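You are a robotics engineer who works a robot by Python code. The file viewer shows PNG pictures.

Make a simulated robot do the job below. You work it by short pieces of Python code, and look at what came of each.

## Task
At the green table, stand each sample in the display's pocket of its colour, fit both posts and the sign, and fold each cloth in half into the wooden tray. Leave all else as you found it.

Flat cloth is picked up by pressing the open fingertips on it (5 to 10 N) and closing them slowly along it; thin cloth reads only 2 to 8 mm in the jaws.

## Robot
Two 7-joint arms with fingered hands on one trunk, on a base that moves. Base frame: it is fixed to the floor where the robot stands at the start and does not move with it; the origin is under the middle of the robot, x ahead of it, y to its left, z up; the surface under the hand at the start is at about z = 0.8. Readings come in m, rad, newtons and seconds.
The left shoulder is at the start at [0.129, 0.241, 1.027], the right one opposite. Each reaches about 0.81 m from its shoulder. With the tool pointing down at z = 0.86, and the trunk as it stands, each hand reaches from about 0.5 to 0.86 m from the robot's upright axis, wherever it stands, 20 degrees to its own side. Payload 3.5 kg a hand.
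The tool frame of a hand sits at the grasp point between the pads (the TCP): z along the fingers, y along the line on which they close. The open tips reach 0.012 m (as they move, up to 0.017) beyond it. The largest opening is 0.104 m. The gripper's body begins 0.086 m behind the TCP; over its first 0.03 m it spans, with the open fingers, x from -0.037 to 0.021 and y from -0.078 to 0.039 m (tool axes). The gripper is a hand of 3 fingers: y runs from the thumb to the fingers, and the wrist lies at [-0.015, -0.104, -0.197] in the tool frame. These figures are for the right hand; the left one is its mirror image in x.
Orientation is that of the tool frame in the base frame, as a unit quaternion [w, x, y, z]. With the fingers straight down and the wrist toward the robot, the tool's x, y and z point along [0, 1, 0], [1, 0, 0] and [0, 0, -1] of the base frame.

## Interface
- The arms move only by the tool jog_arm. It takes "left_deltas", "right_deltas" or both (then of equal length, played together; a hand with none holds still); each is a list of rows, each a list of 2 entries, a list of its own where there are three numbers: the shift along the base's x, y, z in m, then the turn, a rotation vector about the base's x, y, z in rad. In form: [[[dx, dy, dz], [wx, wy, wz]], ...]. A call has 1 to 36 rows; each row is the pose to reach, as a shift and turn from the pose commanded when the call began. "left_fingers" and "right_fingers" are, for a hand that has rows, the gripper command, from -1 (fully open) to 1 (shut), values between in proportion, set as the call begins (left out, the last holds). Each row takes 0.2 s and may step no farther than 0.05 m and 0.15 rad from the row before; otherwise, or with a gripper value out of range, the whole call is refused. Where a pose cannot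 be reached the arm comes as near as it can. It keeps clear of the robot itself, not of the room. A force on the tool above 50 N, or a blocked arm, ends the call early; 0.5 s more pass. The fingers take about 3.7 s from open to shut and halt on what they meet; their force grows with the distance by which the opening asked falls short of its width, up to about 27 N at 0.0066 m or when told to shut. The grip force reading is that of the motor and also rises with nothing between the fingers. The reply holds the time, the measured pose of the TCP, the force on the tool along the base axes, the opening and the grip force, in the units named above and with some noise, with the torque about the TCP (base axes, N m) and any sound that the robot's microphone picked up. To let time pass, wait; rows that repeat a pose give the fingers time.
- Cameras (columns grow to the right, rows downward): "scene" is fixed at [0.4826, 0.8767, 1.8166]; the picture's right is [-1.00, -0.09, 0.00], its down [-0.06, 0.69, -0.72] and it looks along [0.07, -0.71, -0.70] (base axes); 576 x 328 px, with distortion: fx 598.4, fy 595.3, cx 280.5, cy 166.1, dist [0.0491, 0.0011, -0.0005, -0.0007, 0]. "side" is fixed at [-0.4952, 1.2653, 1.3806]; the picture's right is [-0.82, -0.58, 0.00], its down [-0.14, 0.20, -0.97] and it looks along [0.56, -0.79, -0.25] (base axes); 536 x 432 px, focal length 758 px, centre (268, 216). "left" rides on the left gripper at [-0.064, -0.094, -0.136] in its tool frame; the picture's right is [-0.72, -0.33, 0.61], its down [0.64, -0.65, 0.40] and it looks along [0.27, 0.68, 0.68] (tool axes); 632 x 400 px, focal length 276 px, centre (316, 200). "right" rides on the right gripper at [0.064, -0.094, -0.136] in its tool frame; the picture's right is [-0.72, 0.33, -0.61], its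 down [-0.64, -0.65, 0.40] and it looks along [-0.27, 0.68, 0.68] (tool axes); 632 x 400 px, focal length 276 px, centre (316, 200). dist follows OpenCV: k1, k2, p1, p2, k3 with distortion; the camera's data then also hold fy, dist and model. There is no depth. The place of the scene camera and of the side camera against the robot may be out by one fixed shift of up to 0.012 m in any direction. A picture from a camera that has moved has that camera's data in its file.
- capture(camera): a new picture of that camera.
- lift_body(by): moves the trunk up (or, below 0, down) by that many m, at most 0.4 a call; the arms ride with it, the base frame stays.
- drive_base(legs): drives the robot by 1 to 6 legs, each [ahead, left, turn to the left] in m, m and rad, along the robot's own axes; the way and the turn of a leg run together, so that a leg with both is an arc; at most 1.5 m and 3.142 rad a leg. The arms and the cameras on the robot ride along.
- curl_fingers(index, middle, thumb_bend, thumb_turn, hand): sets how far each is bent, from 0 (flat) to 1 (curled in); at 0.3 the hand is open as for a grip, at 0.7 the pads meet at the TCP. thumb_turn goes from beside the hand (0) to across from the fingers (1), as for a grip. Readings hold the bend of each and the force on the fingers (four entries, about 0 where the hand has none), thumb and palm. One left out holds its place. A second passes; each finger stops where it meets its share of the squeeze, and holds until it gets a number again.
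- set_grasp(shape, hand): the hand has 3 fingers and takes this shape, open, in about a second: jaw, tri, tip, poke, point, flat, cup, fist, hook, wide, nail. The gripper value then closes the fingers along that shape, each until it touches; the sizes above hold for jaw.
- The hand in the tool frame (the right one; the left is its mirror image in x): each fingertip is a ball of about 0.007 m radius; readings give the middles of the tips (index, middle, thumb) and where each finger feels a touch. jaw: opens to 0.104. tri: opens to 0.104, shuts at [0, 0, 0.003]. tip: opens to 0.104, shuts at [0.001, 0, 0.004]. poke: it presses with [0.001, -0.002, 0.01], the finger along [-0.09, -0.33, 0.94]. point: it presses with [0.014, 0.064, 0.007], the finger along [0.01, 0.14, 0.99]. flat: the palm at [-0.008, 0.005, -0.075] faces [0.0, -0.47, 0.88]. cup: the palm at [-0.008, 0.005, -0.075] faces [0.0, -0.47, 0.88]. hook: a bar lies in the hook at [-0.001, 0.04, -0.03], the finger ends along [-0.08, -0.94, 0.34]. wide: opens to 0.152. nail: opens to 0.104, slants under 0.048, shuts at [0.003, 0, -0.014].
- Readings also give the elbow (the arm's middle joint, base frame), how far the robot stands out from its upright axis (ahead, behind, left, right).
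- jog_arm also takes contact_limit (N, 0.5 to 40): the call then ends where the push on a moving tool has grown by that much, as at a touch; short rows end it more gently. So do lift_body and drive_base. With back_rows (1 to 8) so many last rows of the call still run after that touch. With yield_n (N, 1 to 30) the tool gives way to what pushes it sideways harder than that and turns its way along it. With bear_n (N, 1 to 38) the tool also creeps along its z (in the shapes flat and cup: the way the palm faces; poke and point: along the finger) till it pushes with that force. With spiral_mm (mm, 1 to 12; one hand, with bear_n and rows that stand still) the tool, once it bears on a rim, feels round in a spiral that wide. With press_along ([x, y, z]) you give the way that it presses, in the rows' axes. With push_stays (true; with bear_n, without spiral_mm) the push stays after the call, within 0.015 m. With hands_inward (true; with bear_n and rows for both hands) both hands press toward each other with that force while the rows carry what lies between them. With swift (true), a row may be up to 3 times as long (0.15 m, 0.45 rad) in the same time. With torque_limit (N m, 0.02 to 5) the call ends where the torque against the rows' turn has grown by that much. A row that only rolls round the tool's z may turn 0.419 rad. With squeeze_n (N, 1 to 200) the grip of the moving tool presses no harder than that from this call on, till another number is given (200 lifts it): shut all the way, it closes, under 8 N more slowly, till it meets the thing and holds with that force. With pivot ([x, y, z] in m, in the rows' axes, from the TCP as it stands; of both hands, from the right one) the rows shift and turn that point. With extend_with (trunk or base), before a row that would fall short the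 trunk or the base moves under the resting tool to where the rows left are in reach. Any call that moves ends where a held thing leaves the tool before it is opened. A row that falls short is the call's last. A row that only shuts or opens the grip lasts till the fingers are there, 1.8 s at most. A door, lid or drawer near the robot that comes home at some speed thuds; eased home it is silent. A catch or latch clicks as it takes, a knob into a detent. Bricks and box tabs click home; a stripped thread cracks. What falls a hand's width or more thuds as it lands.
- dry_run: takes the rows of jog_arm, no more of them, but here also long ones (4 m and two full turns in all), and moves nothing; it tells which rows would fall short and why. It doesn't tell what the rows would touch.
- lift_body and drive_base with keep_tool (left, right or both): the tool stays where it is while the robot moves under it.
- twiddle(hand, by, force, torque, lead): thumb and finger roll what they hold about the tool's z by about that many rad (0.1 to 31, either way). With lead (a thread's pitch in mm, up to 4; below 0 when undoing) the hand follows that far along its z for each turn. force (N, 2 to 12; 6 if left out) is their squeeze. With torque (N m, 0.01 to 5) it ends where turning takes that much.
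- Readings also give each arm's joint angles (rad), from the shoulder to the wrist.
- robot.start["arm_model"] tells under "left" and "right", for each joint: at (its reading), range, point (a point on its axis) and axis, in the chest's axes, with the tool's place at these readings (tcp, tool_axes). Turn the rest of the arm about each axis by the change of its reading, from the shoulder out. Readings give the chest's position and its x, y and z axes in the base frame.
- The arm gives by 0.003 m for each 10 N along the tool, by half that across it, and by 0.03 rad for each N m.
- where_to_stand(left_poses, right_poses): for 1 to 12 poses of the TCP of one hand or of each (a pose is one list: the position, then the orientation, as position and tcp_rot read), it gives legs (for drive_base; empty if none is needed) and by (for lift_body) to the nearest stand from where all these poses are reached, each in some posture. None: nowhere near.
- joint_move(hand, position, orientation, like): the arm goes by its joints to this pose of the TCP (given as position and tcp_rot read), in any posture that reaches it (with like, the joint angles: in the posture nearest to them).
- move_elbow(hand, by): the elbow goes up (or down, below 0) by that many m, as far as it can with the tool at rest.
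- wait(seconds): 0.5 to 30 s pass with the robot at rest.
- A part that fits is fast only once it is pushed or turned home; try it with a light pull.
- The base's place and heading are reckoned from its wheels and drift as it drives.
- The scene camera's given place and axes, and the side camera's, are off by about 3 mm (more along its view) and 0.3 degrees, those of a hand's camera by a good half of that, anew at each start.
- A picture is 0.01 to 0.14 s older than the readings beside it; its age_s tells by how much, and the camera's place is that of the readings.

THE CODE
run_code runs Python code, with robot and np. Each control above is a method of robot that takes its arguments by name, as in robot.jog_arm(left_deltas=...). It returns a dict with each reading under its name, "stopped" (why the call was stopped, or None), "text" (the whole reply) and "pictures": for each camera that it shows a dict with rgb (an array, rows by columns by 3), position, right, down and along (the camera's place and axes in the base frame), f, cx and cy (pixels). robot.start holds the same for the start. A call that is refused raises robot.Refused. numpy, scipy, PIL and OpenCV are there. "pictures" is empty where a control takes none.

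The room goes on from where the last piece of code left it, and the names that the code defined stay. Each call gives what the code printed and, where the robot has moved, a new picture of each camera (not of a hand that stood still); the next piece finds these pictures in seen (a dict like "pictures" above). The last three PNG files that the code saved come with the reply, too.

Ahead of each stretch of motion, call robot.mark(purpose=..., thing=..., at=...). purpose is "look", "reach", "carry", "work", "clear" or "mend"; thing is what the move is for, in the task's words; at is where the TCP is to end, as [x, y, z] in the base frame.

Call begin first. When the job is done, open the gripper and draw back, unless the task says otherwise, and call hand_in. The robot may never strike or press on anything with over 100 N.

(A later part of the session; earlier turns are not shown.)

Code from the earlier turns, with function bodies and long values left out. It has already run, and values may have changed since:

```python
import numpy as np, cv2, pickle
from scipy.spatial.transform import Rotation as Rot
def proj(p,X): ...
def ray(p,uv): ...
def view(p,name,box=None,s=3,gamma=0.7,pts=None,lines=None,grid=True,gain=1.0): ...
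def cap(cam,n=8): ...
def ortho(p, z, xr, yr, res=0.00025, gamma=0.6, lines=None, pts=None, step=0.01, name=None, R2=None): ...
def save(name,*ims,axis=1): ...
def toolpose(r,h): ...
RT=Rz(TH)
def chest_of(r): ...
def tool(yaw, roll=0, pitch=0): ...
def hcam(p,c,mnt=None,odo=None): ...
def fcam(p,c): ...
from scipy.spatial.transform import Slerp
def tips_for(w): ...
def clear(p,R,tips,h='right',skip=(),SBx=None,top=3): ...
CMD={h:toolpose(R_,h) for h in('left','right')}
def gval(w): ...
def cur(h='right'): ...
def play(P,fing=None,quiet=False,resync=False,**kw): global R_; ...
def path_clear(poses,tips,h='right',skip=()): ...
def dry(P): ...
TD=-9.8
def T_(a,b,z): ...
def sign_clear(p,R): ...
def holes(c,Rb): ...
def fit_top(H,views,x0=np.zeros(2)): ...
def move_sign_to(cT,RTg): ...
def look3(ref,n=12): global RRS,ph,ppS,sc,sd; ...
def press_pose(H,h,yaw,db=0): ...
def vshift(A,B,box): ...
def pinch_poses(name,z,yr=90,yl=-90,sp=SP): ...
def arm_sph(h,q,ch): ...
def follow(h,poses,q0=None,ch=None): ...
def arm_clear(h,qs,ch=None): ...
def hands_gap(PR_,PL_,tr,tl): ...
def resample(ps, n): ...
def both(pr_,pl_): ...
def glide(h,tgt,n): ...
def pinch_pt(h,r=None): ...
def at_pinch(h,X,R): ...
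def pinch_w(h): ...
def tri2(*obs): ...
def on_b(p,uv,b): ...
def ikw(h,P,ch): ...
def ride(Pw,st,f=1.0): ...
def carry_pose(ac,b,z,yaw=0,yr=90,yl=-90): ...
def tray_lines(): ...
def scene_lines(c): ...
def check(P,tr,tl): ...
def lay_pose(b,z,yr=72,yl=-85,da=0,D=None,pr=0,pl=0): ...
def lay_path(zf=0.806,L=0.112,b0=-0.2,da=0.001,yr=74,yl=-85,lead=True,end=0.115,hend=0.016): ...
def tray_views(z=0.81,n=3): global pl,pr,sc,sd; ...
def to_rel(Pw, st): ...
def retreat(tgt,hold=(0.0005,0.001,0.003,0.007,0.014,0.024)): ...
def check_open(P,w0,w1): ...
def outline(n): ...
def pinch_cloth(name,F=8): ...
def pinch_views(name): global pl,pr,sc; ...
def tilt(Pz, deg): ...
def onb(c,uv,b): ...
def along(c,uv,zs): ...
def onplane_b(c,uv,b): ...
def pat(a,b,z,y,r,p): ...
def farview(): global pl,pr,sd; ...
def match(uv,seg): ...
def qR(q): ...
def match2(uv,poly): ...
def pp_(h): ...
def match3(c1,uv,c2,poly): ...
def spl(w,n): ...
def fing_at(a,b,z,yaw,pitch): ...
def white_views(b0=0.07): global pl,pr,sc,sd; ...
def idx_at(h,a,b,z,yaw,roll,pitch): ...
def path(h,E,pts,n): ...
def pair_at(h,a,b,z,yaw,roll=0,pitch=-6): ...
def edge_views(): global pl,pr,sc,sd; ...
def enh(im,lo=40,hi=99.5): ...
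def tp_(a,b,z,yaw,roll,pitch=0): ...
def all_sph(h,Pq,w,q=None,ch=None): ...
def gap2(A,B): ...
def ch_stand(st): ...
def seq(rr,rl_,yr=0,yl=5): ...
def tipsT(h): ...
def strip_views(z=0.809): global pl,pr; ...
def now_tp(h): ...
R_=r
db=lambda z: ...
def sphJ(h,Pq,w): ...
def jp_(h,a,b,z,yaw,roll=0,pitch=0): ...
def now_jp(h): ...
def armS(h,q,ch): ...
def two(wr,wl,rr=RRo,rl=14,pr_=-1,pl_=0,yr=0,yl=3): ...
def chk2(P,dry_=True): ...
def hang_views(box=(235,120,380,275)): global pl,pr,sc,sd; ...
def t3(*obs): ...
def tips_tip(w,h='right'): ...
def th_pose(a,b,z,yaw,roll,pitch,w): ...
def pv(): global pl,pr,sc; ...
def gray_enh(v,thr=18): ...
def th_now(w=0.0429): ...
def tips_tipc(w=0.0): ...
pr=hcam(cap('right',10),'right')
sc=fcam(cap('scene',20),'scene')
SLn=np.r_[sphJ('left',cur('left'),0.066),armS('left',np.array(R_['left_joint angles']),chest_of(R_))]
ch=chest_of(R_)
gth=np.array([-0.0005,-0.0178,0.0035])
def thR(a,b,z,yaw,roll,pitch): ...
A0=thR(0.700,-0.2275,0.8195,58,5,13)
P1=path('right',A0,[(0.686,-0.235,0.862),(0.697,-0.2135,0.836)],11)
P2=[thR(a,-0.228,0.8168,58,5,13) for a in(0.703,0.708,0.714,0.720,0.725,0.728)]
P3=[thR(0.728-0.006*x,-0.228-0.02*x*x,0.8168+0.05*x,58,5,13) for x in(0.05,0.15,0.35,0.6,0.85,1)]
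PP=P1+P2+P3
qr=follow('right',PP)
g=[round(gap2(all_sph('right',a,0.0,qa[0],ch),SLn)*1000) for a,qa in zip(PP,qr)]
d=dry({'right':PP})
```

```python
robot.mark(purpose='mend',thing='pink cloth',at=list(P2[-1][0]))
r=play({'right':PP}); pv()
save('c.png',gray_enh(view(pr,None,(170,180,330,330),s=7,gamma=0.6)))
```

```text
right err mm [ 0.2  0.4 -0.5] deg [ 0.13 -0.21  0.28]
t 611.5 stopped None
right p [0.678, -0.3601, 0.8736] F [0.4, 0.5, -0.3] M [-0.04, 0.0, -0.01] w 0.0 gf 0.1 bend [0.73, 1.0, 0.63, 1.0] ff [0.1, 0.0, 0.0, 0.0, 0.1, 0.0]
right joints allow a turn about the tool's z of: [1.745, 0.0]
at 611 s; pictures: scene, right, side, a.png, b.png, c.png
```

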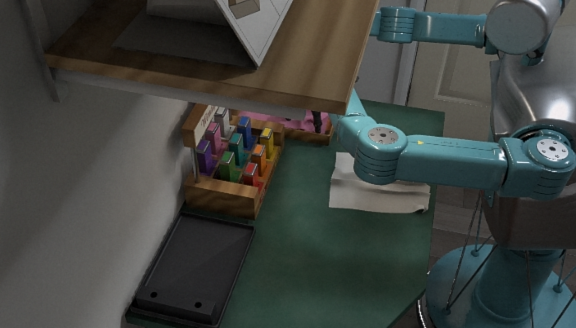

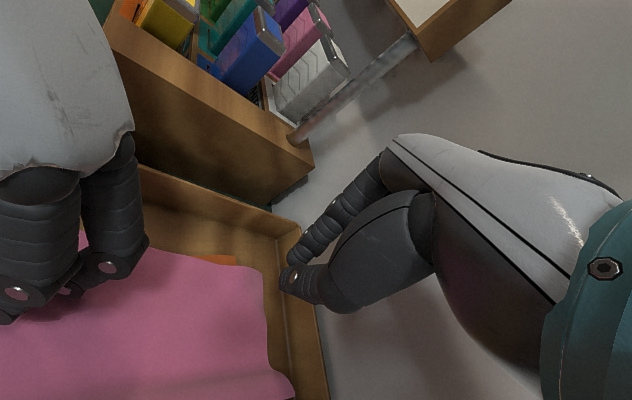

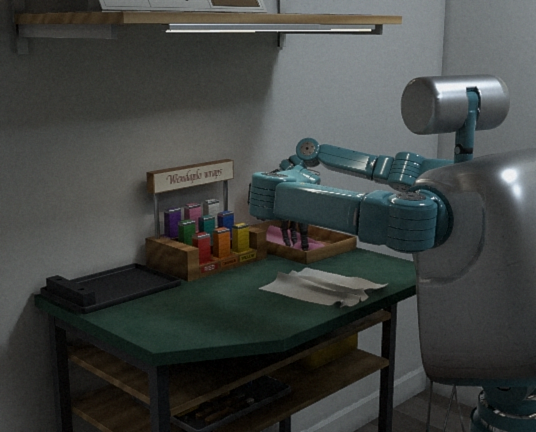

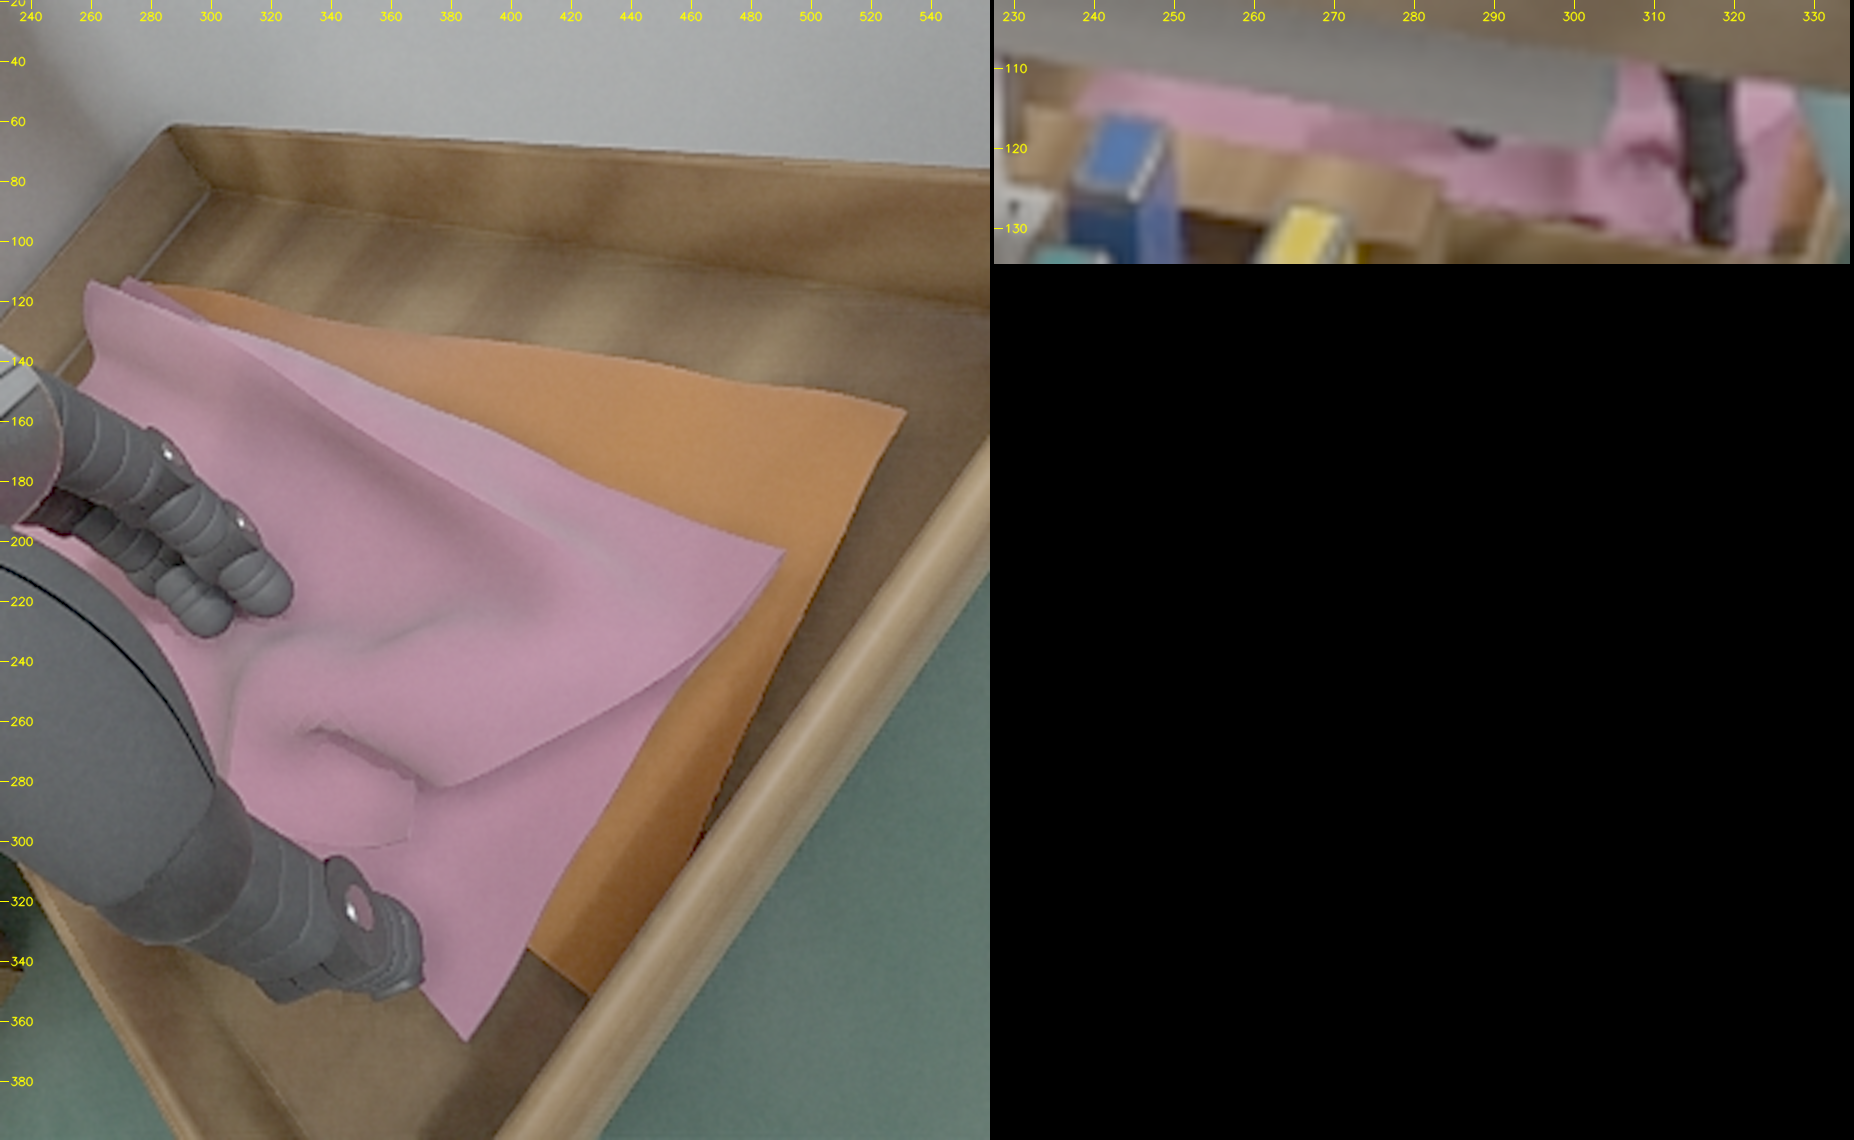

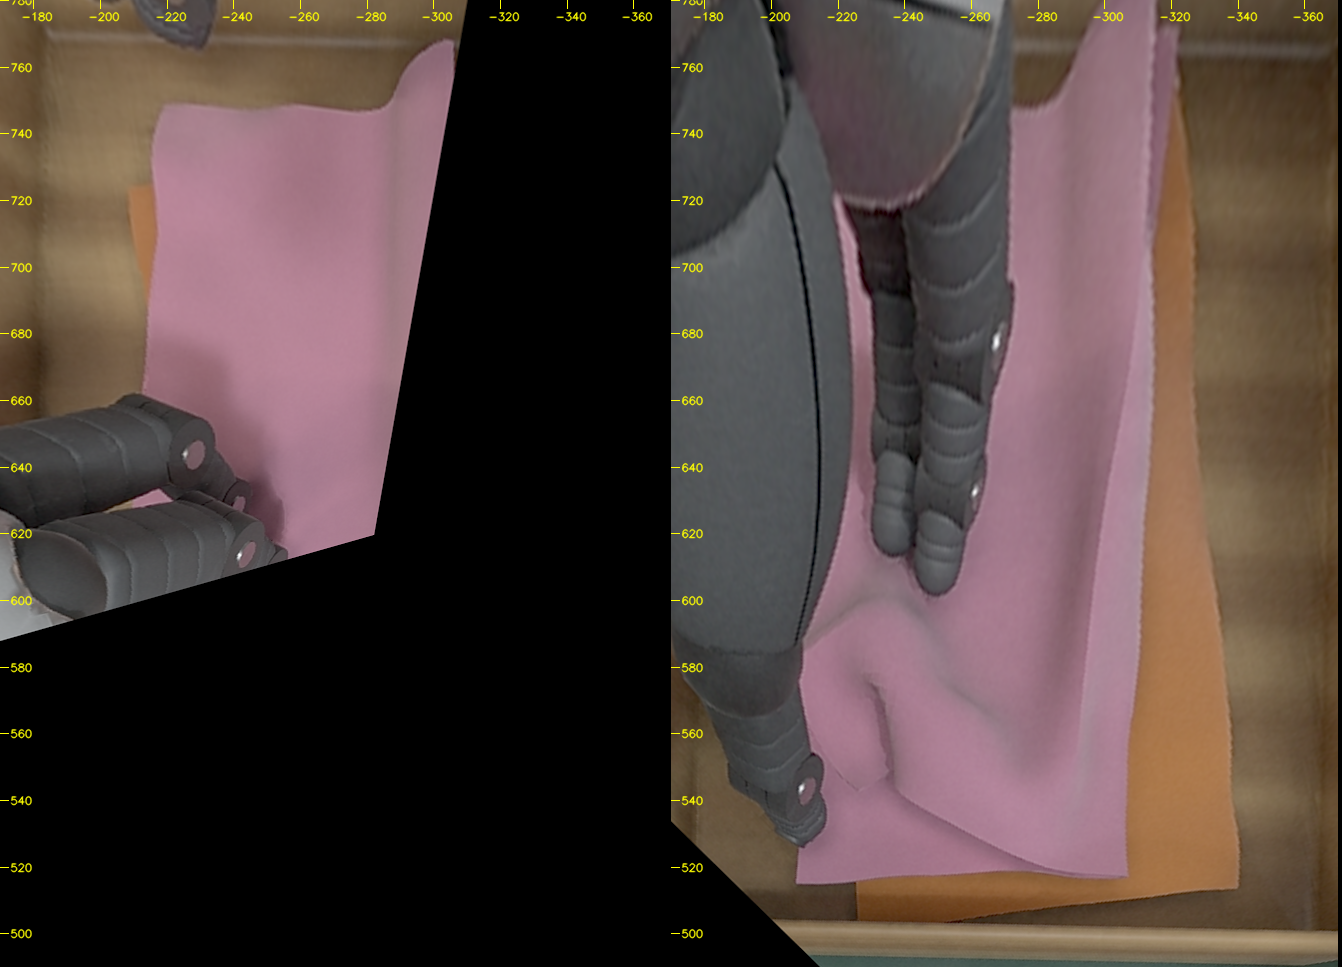

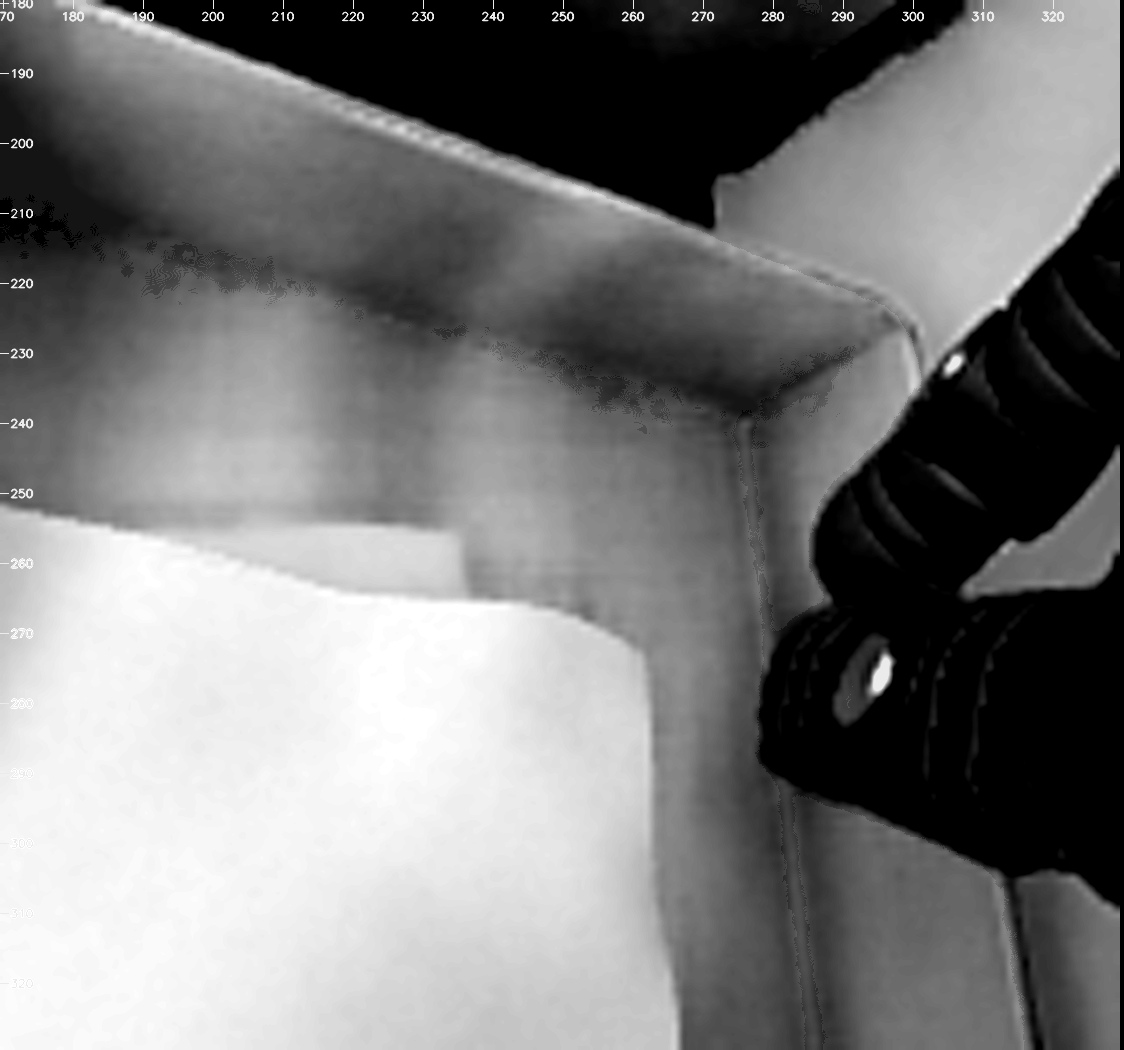

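```python
W0=0.030
CMD['left']=toolpose(R_,'left')
Eh=th_pose(0.556,-0.2225,0.8195,-30,5,17,W0); Ar=thR(0.685,-0.272,0.8195,62,0,10)
p0_,R0_=cur('left'); Sl=Slerp([0,1],Rot.from_matrix([R0_,Eh[1]]))
ps=[(p0_+[0,0,z],R0_) for z in(0.003,0.009,0.017)]
mid=[(ps[-1][0]+(Eh[0]+[0,0,0.016]-ps[-1][0])*x+[0,0,0.004*np.sin(np.pi*x)],Sl(min(1,x*1.3)).as_matrix()) for x in(0.1,0.26,0.45,0.64,0.82,0.94,1)]
PL_=ps+mid+[(Eh[0]+[0,0,z],Eh[1]) for z in(0.009,0.003,0)]
PR_=[cur('right')]*3+path('right',Ar,[(0.70,-0.256,0.858)],10)
qr=follow('right',PR_); ql=follow('left',PL_); ch=chest_of(R_)
g=[round(gap2(all_sph('right',a,0.0,qa[0],ch),np.r_[sphJ('left',b,0.05),armS('left',qb[0],ch)])*1000) for a,b,qa,qb in zip(PR_,PL_,qr,ql)]
print(g,arm_clear('right',qr),arm_clear('left',ql),path_clear(PR_,tips_tipc(),skip=('table',)),path_clear(PL_,tips_for(0.045)*[-1,1,1],'left',skip=('table',)),dry({'right':PR_,'left':PL_}))
Ee=th_pose(0.529,-0.209,0.8145,-45,5,17,W0); print(clear(*Ee,tips_for(W0)*[-1,1,1],'left',skip=('table',)),arm_clear('left',follow('left',[Eh,Ee])))
```

```text
[68, 64, 58, 59, 61, 61, 61, 61, 59, 56, 55, 56, 56] (51, 'wall', 0) (67, 'trayF', 12) ((16.7, 'wall', 'middle0'), 0) ((27.5, 'trayF', 'thumb1'), 12) every row is in reach
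[(7.1, 'trayF', 'thumb1'), (13.4, 'trayL', 'thumb1'), (70.0, 'blockR', 'palm')] (67, 'trayF', 0)
at 611 s; pictures: scene, side
```

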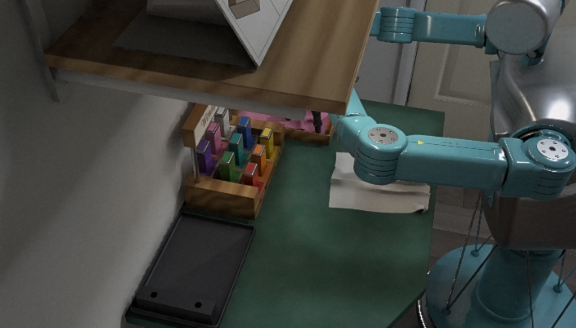

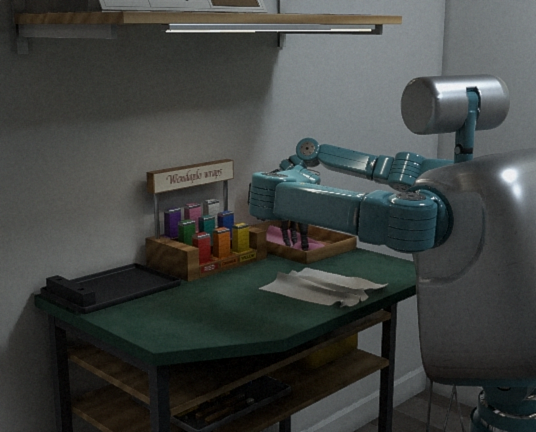

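```python
robot.mark(purpose='mend',thing='pink cloth',at=list(Eh[0]))
r=play({'left':PL_[:3]},quiet=True)
r=play({'right':PR_[3:],'left':PL_[3:]},{'left':gval(W0)},resync=True)
r=play({'right':[cur('right')]*5,'left':[cur('left')]*5},bear_n=3,press_along=[0,0,-1]); print(tipsT('left').round(4),tipsT('right').round(4))
pl=hcam(cap('left',8),'left')
save('a.png',gray_enh(view(pl,None,(280,220,430,370),s=6,gamma=0.6)),ortho(pl,0.81,(0.49,0.64),(-0.35,-0.18),res=0.0002,R2=RT,step=0.02))
```

```text
right err mm [-0.2  0.4  0.2] deg [ 0.38 -0.48  0.31]
left err mm [ 0.  -0.1  0.3] deg [0.03 0.21 0.1 ]
t 614.8 stopped None
right p [0.6368, -0.3768, 0.8262] F [0.5, 0.3, 0.9] M [-0.1, 0.1, 0.02] w 0.0 gf 0.0 bend [0.73, 1.0, 0.63, 1.0] ff [0.1, 0.1, 0.0, 0.1, 0.1, 0.0]
left p [0.5245, -0.3321, 0.8279] F [-0.8, -1.5, 1.3] M [0.28, 0.01, 0.2] w 0.0312 gf 0.0 bend [0.59, 0.58, 0.58, 1.0] ff [0.0, 0.1, 0.0, 0.1, 0.0, 0.0]
left joints allow a turn about the tool's z of: [0.349, -2.094] | right joints allow a turn about the tool's z of: [2.094, -0.175]
right err mm [ 0.1 -0.3 -4.5] deg [0. 0. 0.]
left err mm [ 0.   0.2 -2.1] deg [ 0. -0. -0.]
t 616.0 stopped None
right p [0.6369, -0.3771, 0.8217] F [-0.5, -0.3, 0.2] M [0.05, -0.07, 0.0] w 0.0 gf 0.1 bend [0.73, 1.0, 0.63, 1.0] ff [0.0, 0.0, 0.1, 0.0, 0.0, 0.1]
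left p [0.5245, -0.3319, 0.8258] F [-0.5, -1.8, 1.7] M [0.32, 0.06, 0.19] w 0.0312 gf 0.1 bend [0.59, 0.58, 0.58, 1.0] ff [0.1, 0.1, 0.1, 0.1, 0.0, 0.1]
left joints allow a turn about the tool's z of: [0.349, -2.094] | right joints allow a turn about the tool's z of: [2.094, -0.175]
[[ 0.589  -0.2476  0.8279]
 [ 0.5987 -0.2337  0.8277]
 [ 0.5551 -0.2216  0.8163]] [[ 0.6874 -0.2595  0.8194]
 [ 0.6947 -0.2722  0.8797]
 [ 0.685  -0.2719  0.815 ]]
at 616 s; pictures: scene, right, left, side, a.png
```

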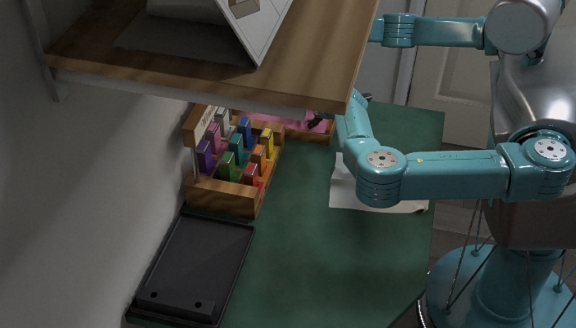

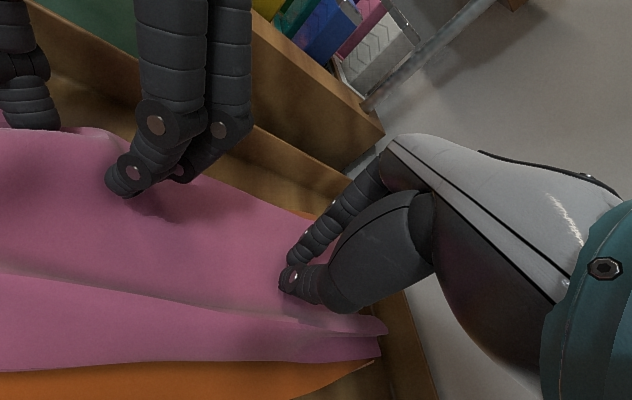

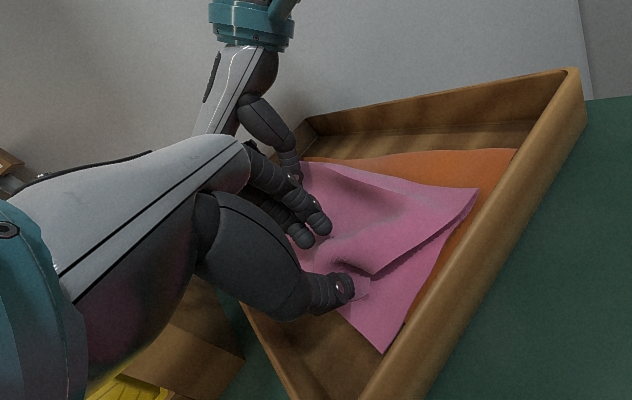

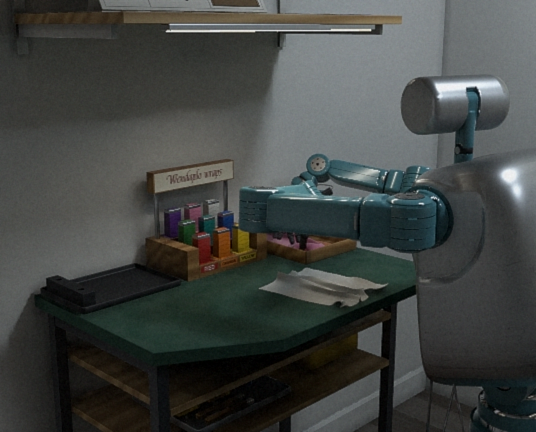

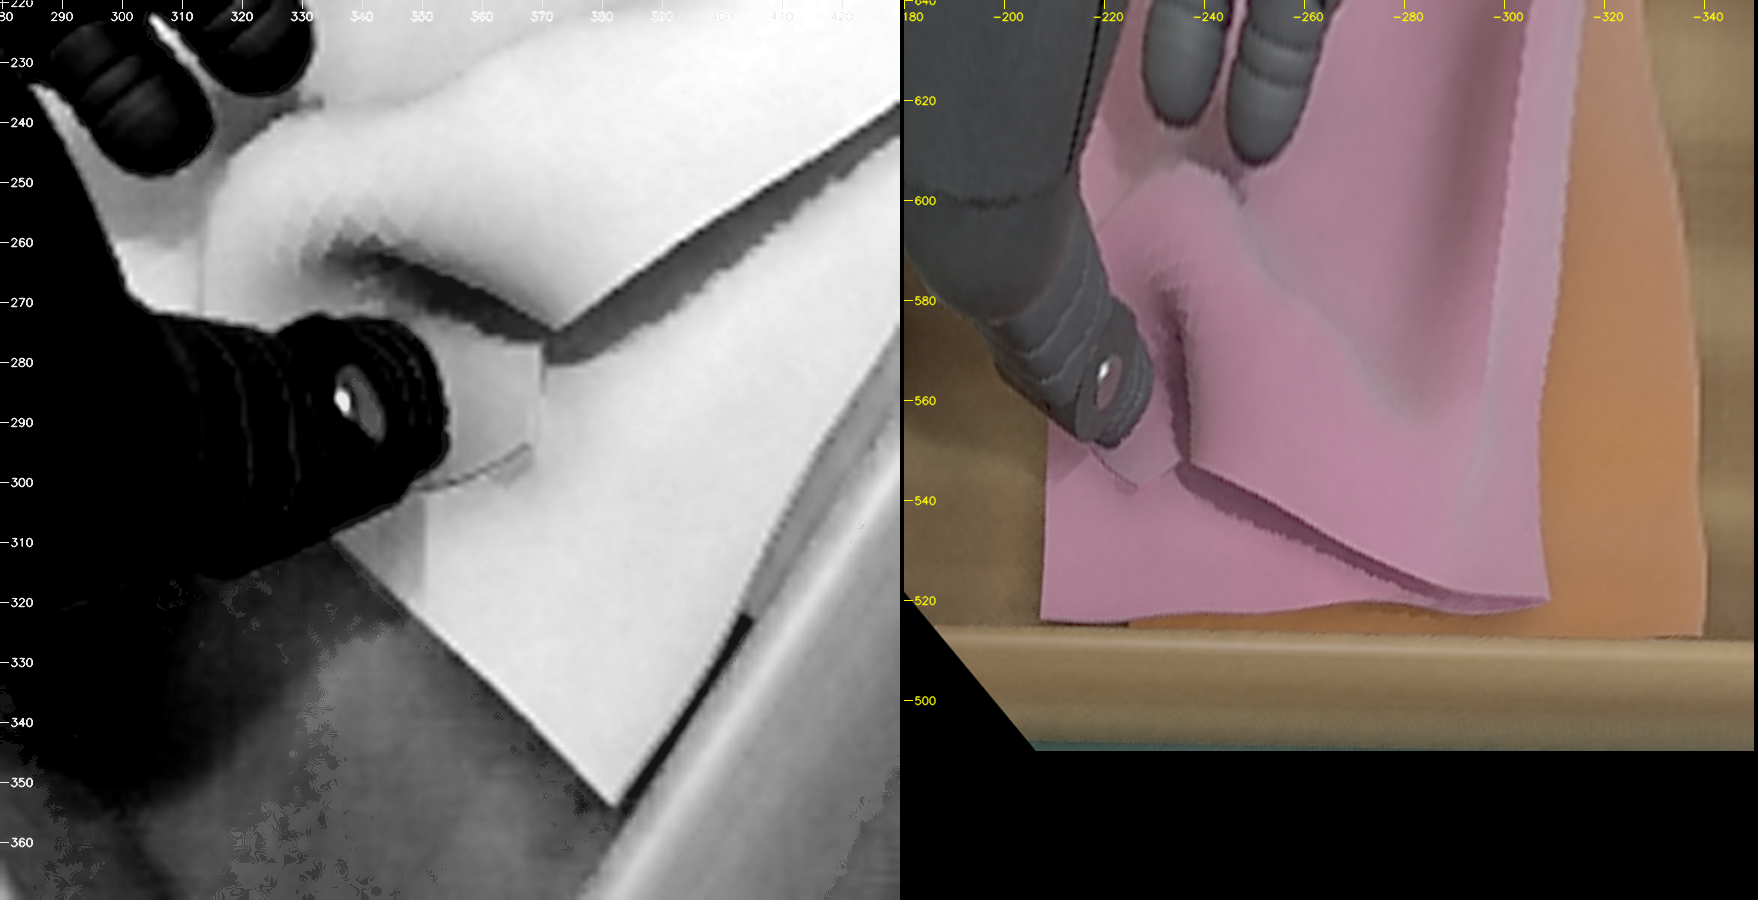

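```python
t0_=th_now(0.0312); print(t0_)
k=np.r_[0,0,0,np.arange(1,9)/8,1]
PL_=[th_pose(t0_[0]-0.0245*x,t0_[1]+0.013*x,t0_[2],-30-16*x,5,17,0.0312) for x in k]
robot.mark(purpose='mend',thing='pink cloth',at=list(PL_[-1][0]))
r=play({'right':[cur('right')]*len(k),'left':PL_},bear_n=3.2,press_along=[0,0,-1]); print(tipsT('left').round(4),tipsT('right').round(4))
pl=hcam(cap('left',8),'left'); pr=hcam(cap('right',4),'right')
save('a.png',gray_enh(view(pl,None,(280,200,450,370),s=5,gamma=0.6)),ortho(pl,0.81,(0.49,0.64),(-0.35,-0.18),res=0.0002,R2=RT,step=0.02))
```

```text
[ 0.5555 -0.2222  0.8176]
right err mm [-0.4  0.1 -0.8] deg [0. 0. 0.]
left err mm [ 0.3  0.3 -1. ] deg [ 0.07 -0.27 -0.3 ]
t 618.7 stopped None
right p [0.6365, -0.377, 0.8209] F [-0.6, -0.1, 2.8] M [-0.03, -0.02, -0.01] w 0.0 gf 0.1 bend [0.73, 1.0, 0.63, 1.0] ff [0.0, 0.0, 0.0, 0.1, 0.0, 0.1]
left p [0.4988, -0.3186, 0.8249] F [0.1, -1.7, 4.7] M [0.39, 0.07, 0.1] w 0.0312 gf 0.1 bend [0.59, 0.58, 0.58, 1.0] ff [0.1, 0.0, 0.1, 0.0, 0.0, 0.2]
left joints allow a turn about the tool's z of: [0.175, -2.793] | right joints allow a turn about the tool's z of: [2.094, -0.175]
[[ 0.5563 -0.2426  0.827 ]
 [ 0.5695 -0.232   0.827 ]
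 [ 0.5305 -0.2074  0.8155]] [[ 0.687  -0.2595  0.8186]
 [ 0.6942 -0.2722  0.8789]
 [ 0.6848 -0.2714  0.8147]]
at 619 s; pictures: scene, left, side, a.png
```

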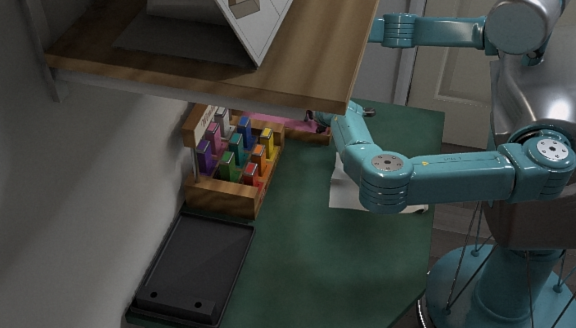

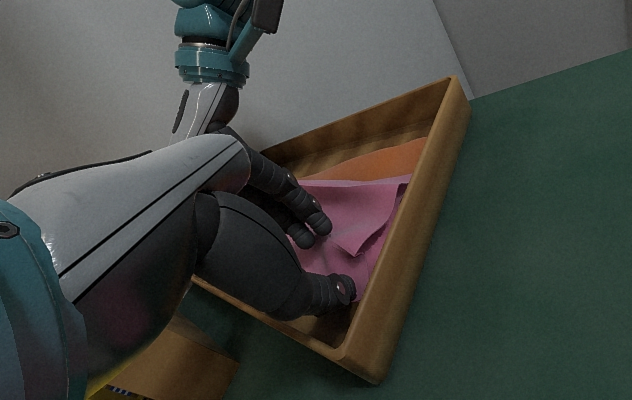

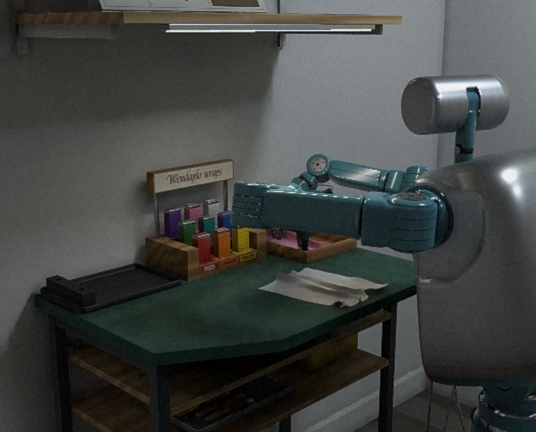

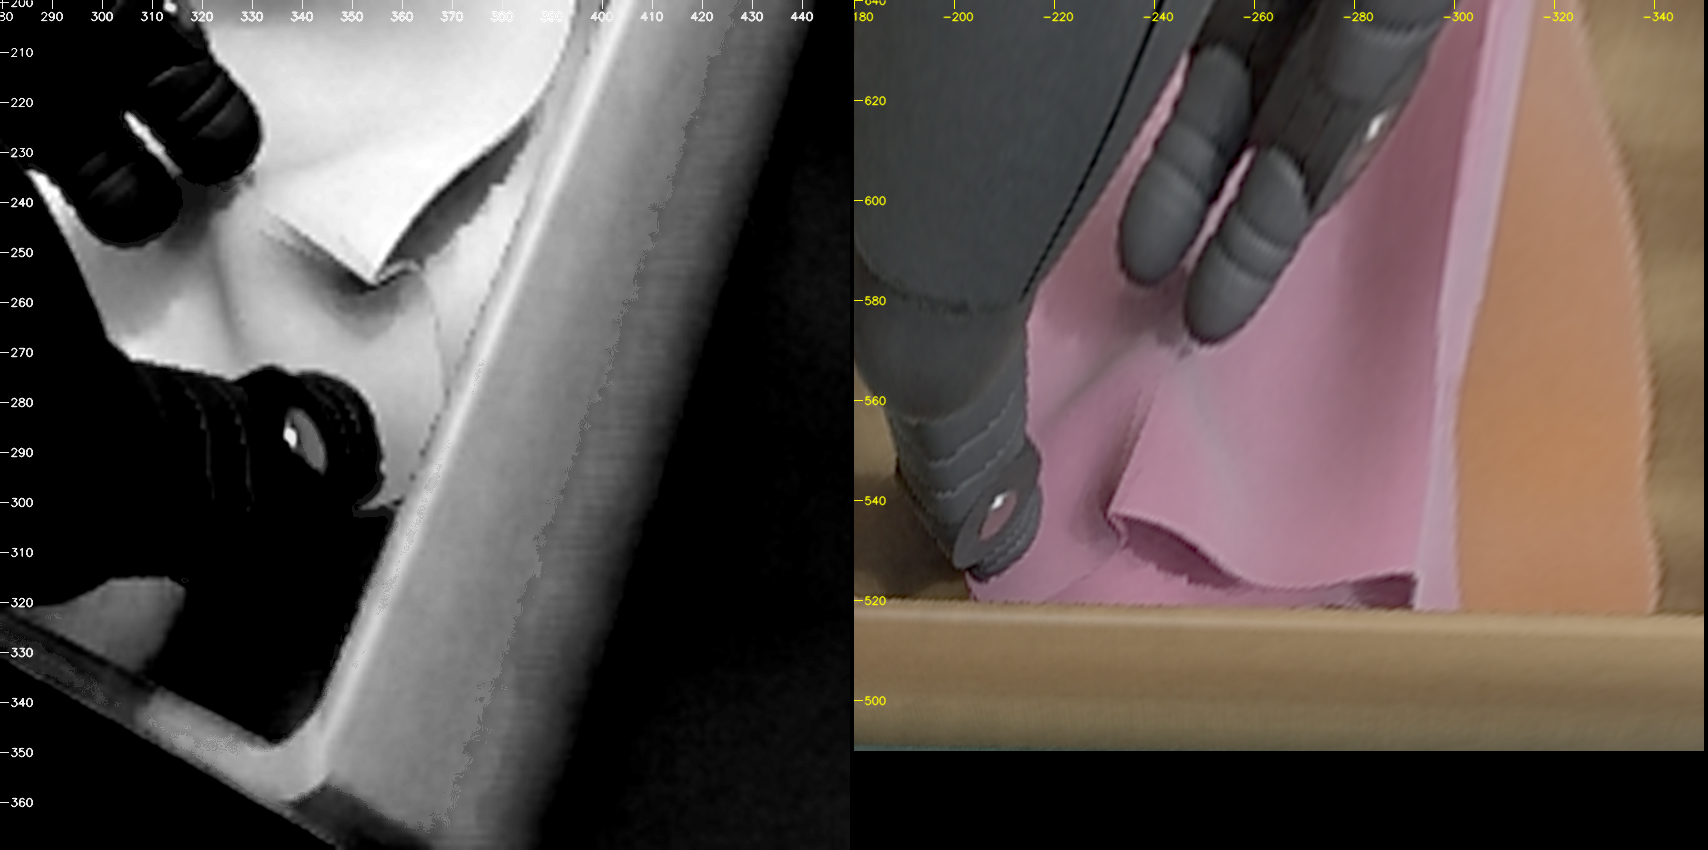

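```python
p_,R0_=cur('right'); t0_=(p_+R0_@gth)@RT; print(t0_)
w=spl([t0_,(0.685,-0.277,0.8205),(0.683,-0.297,0.8215),(0.677,-0.316,0.8195),(0.658,-0.321,0.8185),(0.625,-0.318,0.8185),(0.592,-0.314,0.8185),(0.572,-0.316,0.824),(0.572,-0.318,0.865)],22)
PR_=[thR(*x,62+14*k,0,10) for x,k in zip(w,np.arange(1,23)/22)]
ch=chest_of(R_); SLn=np.r_[sphJ('left',cur('left'),0.031),armS('left',np.array(R_['left_joint angles']),ch)]
qr=follow('right',PR_)
print([round(gap2(all_sph('right',a,0.0,qa[0],ch),SLn)*1000) for a,qa in zip(PR_,qr)],round(max(e for q,e in qr),4),arm_clear('right',qr),path_clear(PR_,tips_tipc(),skip=('table',)),dry({'right':PR_}))
print(w.round(3)[:, 2].min())
save('a.png',ortho(pr,0.812,(0.53,0.78),(-0.37,-0.19),res=0.0003,R2=RT,step=0.02))
```

```text
[ 0.6846 -0.2718  0.8142]
[84, 86, 89, 90, 90, 90, 91, 90, 87, 81, 73, 63, 52, 40, 30, 22, 17, 13, 10, 10, 15, 23] 0.0001 (66, 'wall', 2) ((16.5, 'trayR', 'thumb1'), 10) every row is in reach
0.817
at 619 s; pictures: scene, side, a.png
```

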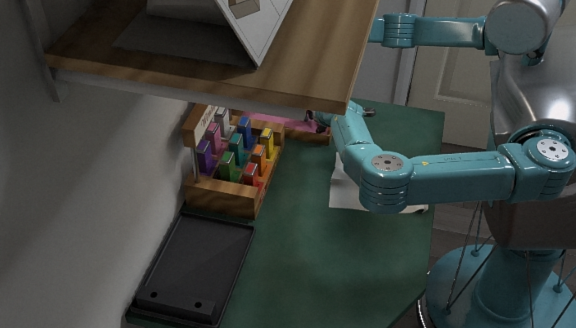

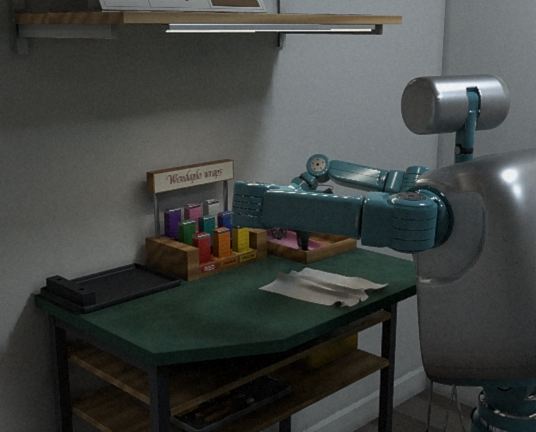

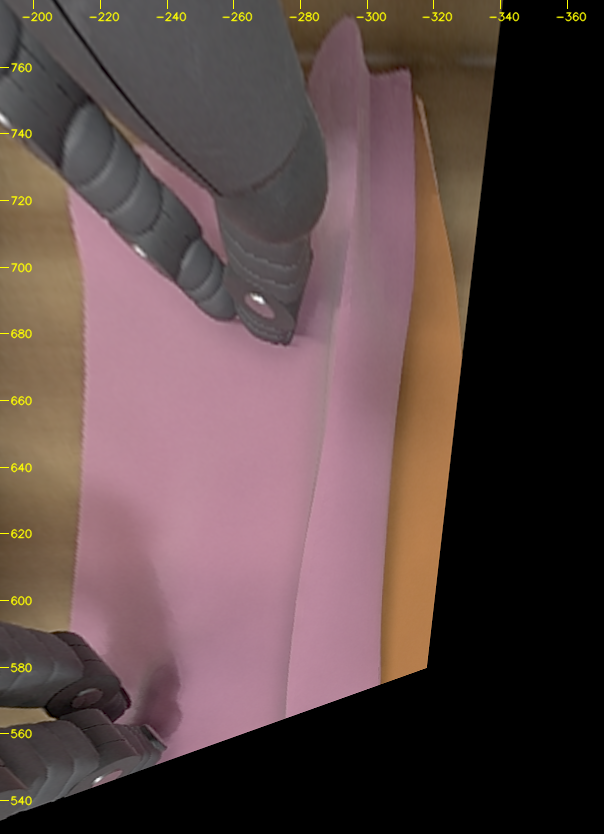

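```python
CMD['left']=toolpose(R_,'left'); CMD['right']=toolpose(R_,'right')
for st in[None,(-0.10,-0.17,3),(-0.13,-0.12,3)]:
    ch=chest_of(R_) if st is None else ch_stand(st)
    for h,a,y in(('left',0.29,-90),('right',0.425,90)):
        ps=[]; 
        tgt=jp_(h,a,-0.065,0.81,y); ps=glide(h,(tgt[0]+[0,0,0.07],tgt[1]),12)+[tgt]
        qs=follow(h,ps,ch=ch); print(st,h,round(max(e for q,e in qs),4),qs[-1][0].round(2),arm_clear(h,qs[-2:],ch))
        if st is None: print('   ',dry({h:ps}))
print([j['range'] for j in robot.start['arm_model']['left']['joints']] if 'joints' in robot.start['arm_model']['left'] else robot.start['arm_model']['left'].keys())
```

```text
None left 0.0118 [ 2.24  1.02 -2.05  2.41  1.85 -0.72 -0.44] (114, 'table', 1)
    every row is in reach
None right 0.0001 [ 1.6   0.12 -1.29  1.59  1.37 -1.17 -0.13] (95, 'trayF', 1)
    right hand would fall short: row 8, 9, 10, 11, 12, 13 (row 8: the arm would meet the other arm; short by 0.042 m and 0.07 rad; the last pose is in reach with the trunk moved by 0.1 m; with extend_with the robot looks for a place from which the rows are in reach)
(-0.1, -0.17, 3) left 0.0001 [ 2.1   0.86 -1.89  2.31  1.75 -0.73 -0.28] (115, 'table', 1)
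(-0.1, -0.17, 3) right 0.0104 [ 1.58  0.21 -1.23  1.53  1.45 -1.2  -0.3 ] (93, 'table', 1)
(-0.13, -0.12, 3) left 0.0001 [ 2.04  0.66 -1.82  2.15  1.73 -0.74 -0.22] (115, 'table', 1)
(-0.13, -0.12, 3) right 0.096 [ 1.82 -0.29 -1.24  0.13  1.83 -1.48 -1.17] (61, 'blockR', 1)
dict_keys(['at', 'range', 'point', 'axis', 'slides', 'tcp', 'tool_axes'])
at 619 s; pictures: scene, side
```

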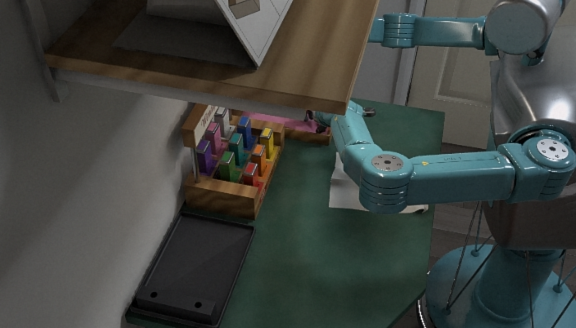

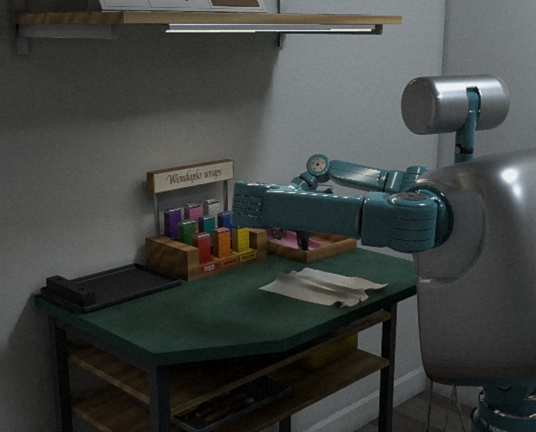

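```python
Mr=tp_(0.575,-0.255,0.895,84,0,0); Ml=jp_('left',0.41,-0.17,0.885,-78,0,0)
P=retreat({'right':Mr,'left':Ml},hold=(0.001,0.004,0.010,0.02,0.033))
qr=follow('right',P['right']); ql=follow('left',P['left']); ch=chest_of(R_)
g=[round(gap2(all_sph('right',a,0.0,qa[0],ch),np.r_[sphJ('left',b,0.05),armS('left',qb[0],ch)])*1000) for a,b,qa,qb in zip(P['right'],P['left'],qr,ql)]
d=dry(P); print(len(g),g,arm_clear('right',qr),arm_clear('left',ql),path_clear(P['right'],tips_tipc(),skip=('table',)),path_clear(P['left'],tips_for(0.031)*[-1,1,1],'left',skip=('table',)),d)
if min(g)>15 and 'every' in d:
    robot.mark(purpose='clear',thing='pink cloth',at=list(Mr[0]))
    r=play(P,resync=True)
    pl=hcam(cap('left',4),'left'); pr=hcam(cap('right',8),'right'); sc=fcam(cap('scene',10),'scene'); sd=fcam(cap('side',8),'side')
    save('a.png',*[ortho(c,0.808,(0.48,0.78),(-0.37,-0.17),res=0.0003,R2=RT,step=0.02) for c in(pr,pl)])
    save('b.png',view(sd,None,(255,215,365,270),s=8,gamma=0.55),view(sc,None,(228,102,335,140),s=8,gamma=0.55))
```

```text
13 [78, 78, 78, 78, 78, 83, 88, 94, 100, 105, 109, 113, 116] (70, 'wall', 0) (72, 'trayF', 0) ((51.2, 'trayB', 'middle0'), 0) ((10.9, 'trayF', 'thumb1'), 0) every row is in reach
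right err mm [ 0.1  0.1 -1.6] deg [-0.37 -0.18 -0.18]
left err mm [-0.4 -0.1 -1. ] deg [-0.23 -0.12  0.33]
t 621.9 stopped None
right p [0.5218, -0.3546, 0.8967] F [0.7, -0.1, -0.1] M [0.03, 0.07, 0.05] w 0.0 gf 0.0 bend [0.73, 1.0, 0.63, 1.0] ff [0.0, 0.0, 0.0, 0.0, 0.1, 0.0]
left p [0.3721, -0.2436, 0.887] F [-0.5, -0.6, 0.4] M [0.11, -0.05, 0.02] w 0.0309 gf 0.0 bend [0.59, 0.58, 0.58, 1.0] ff [0.0, 0.1, 0.0, 0.0, 0.0, 0.0]
left joints allow a turn about the tool's z of: [2.967, -3.491] | right joints allow a turn about the tool's z of: [3.142, -0.698]
at 622 s; pictures: scene, right, left, side, a.png, b.png
```

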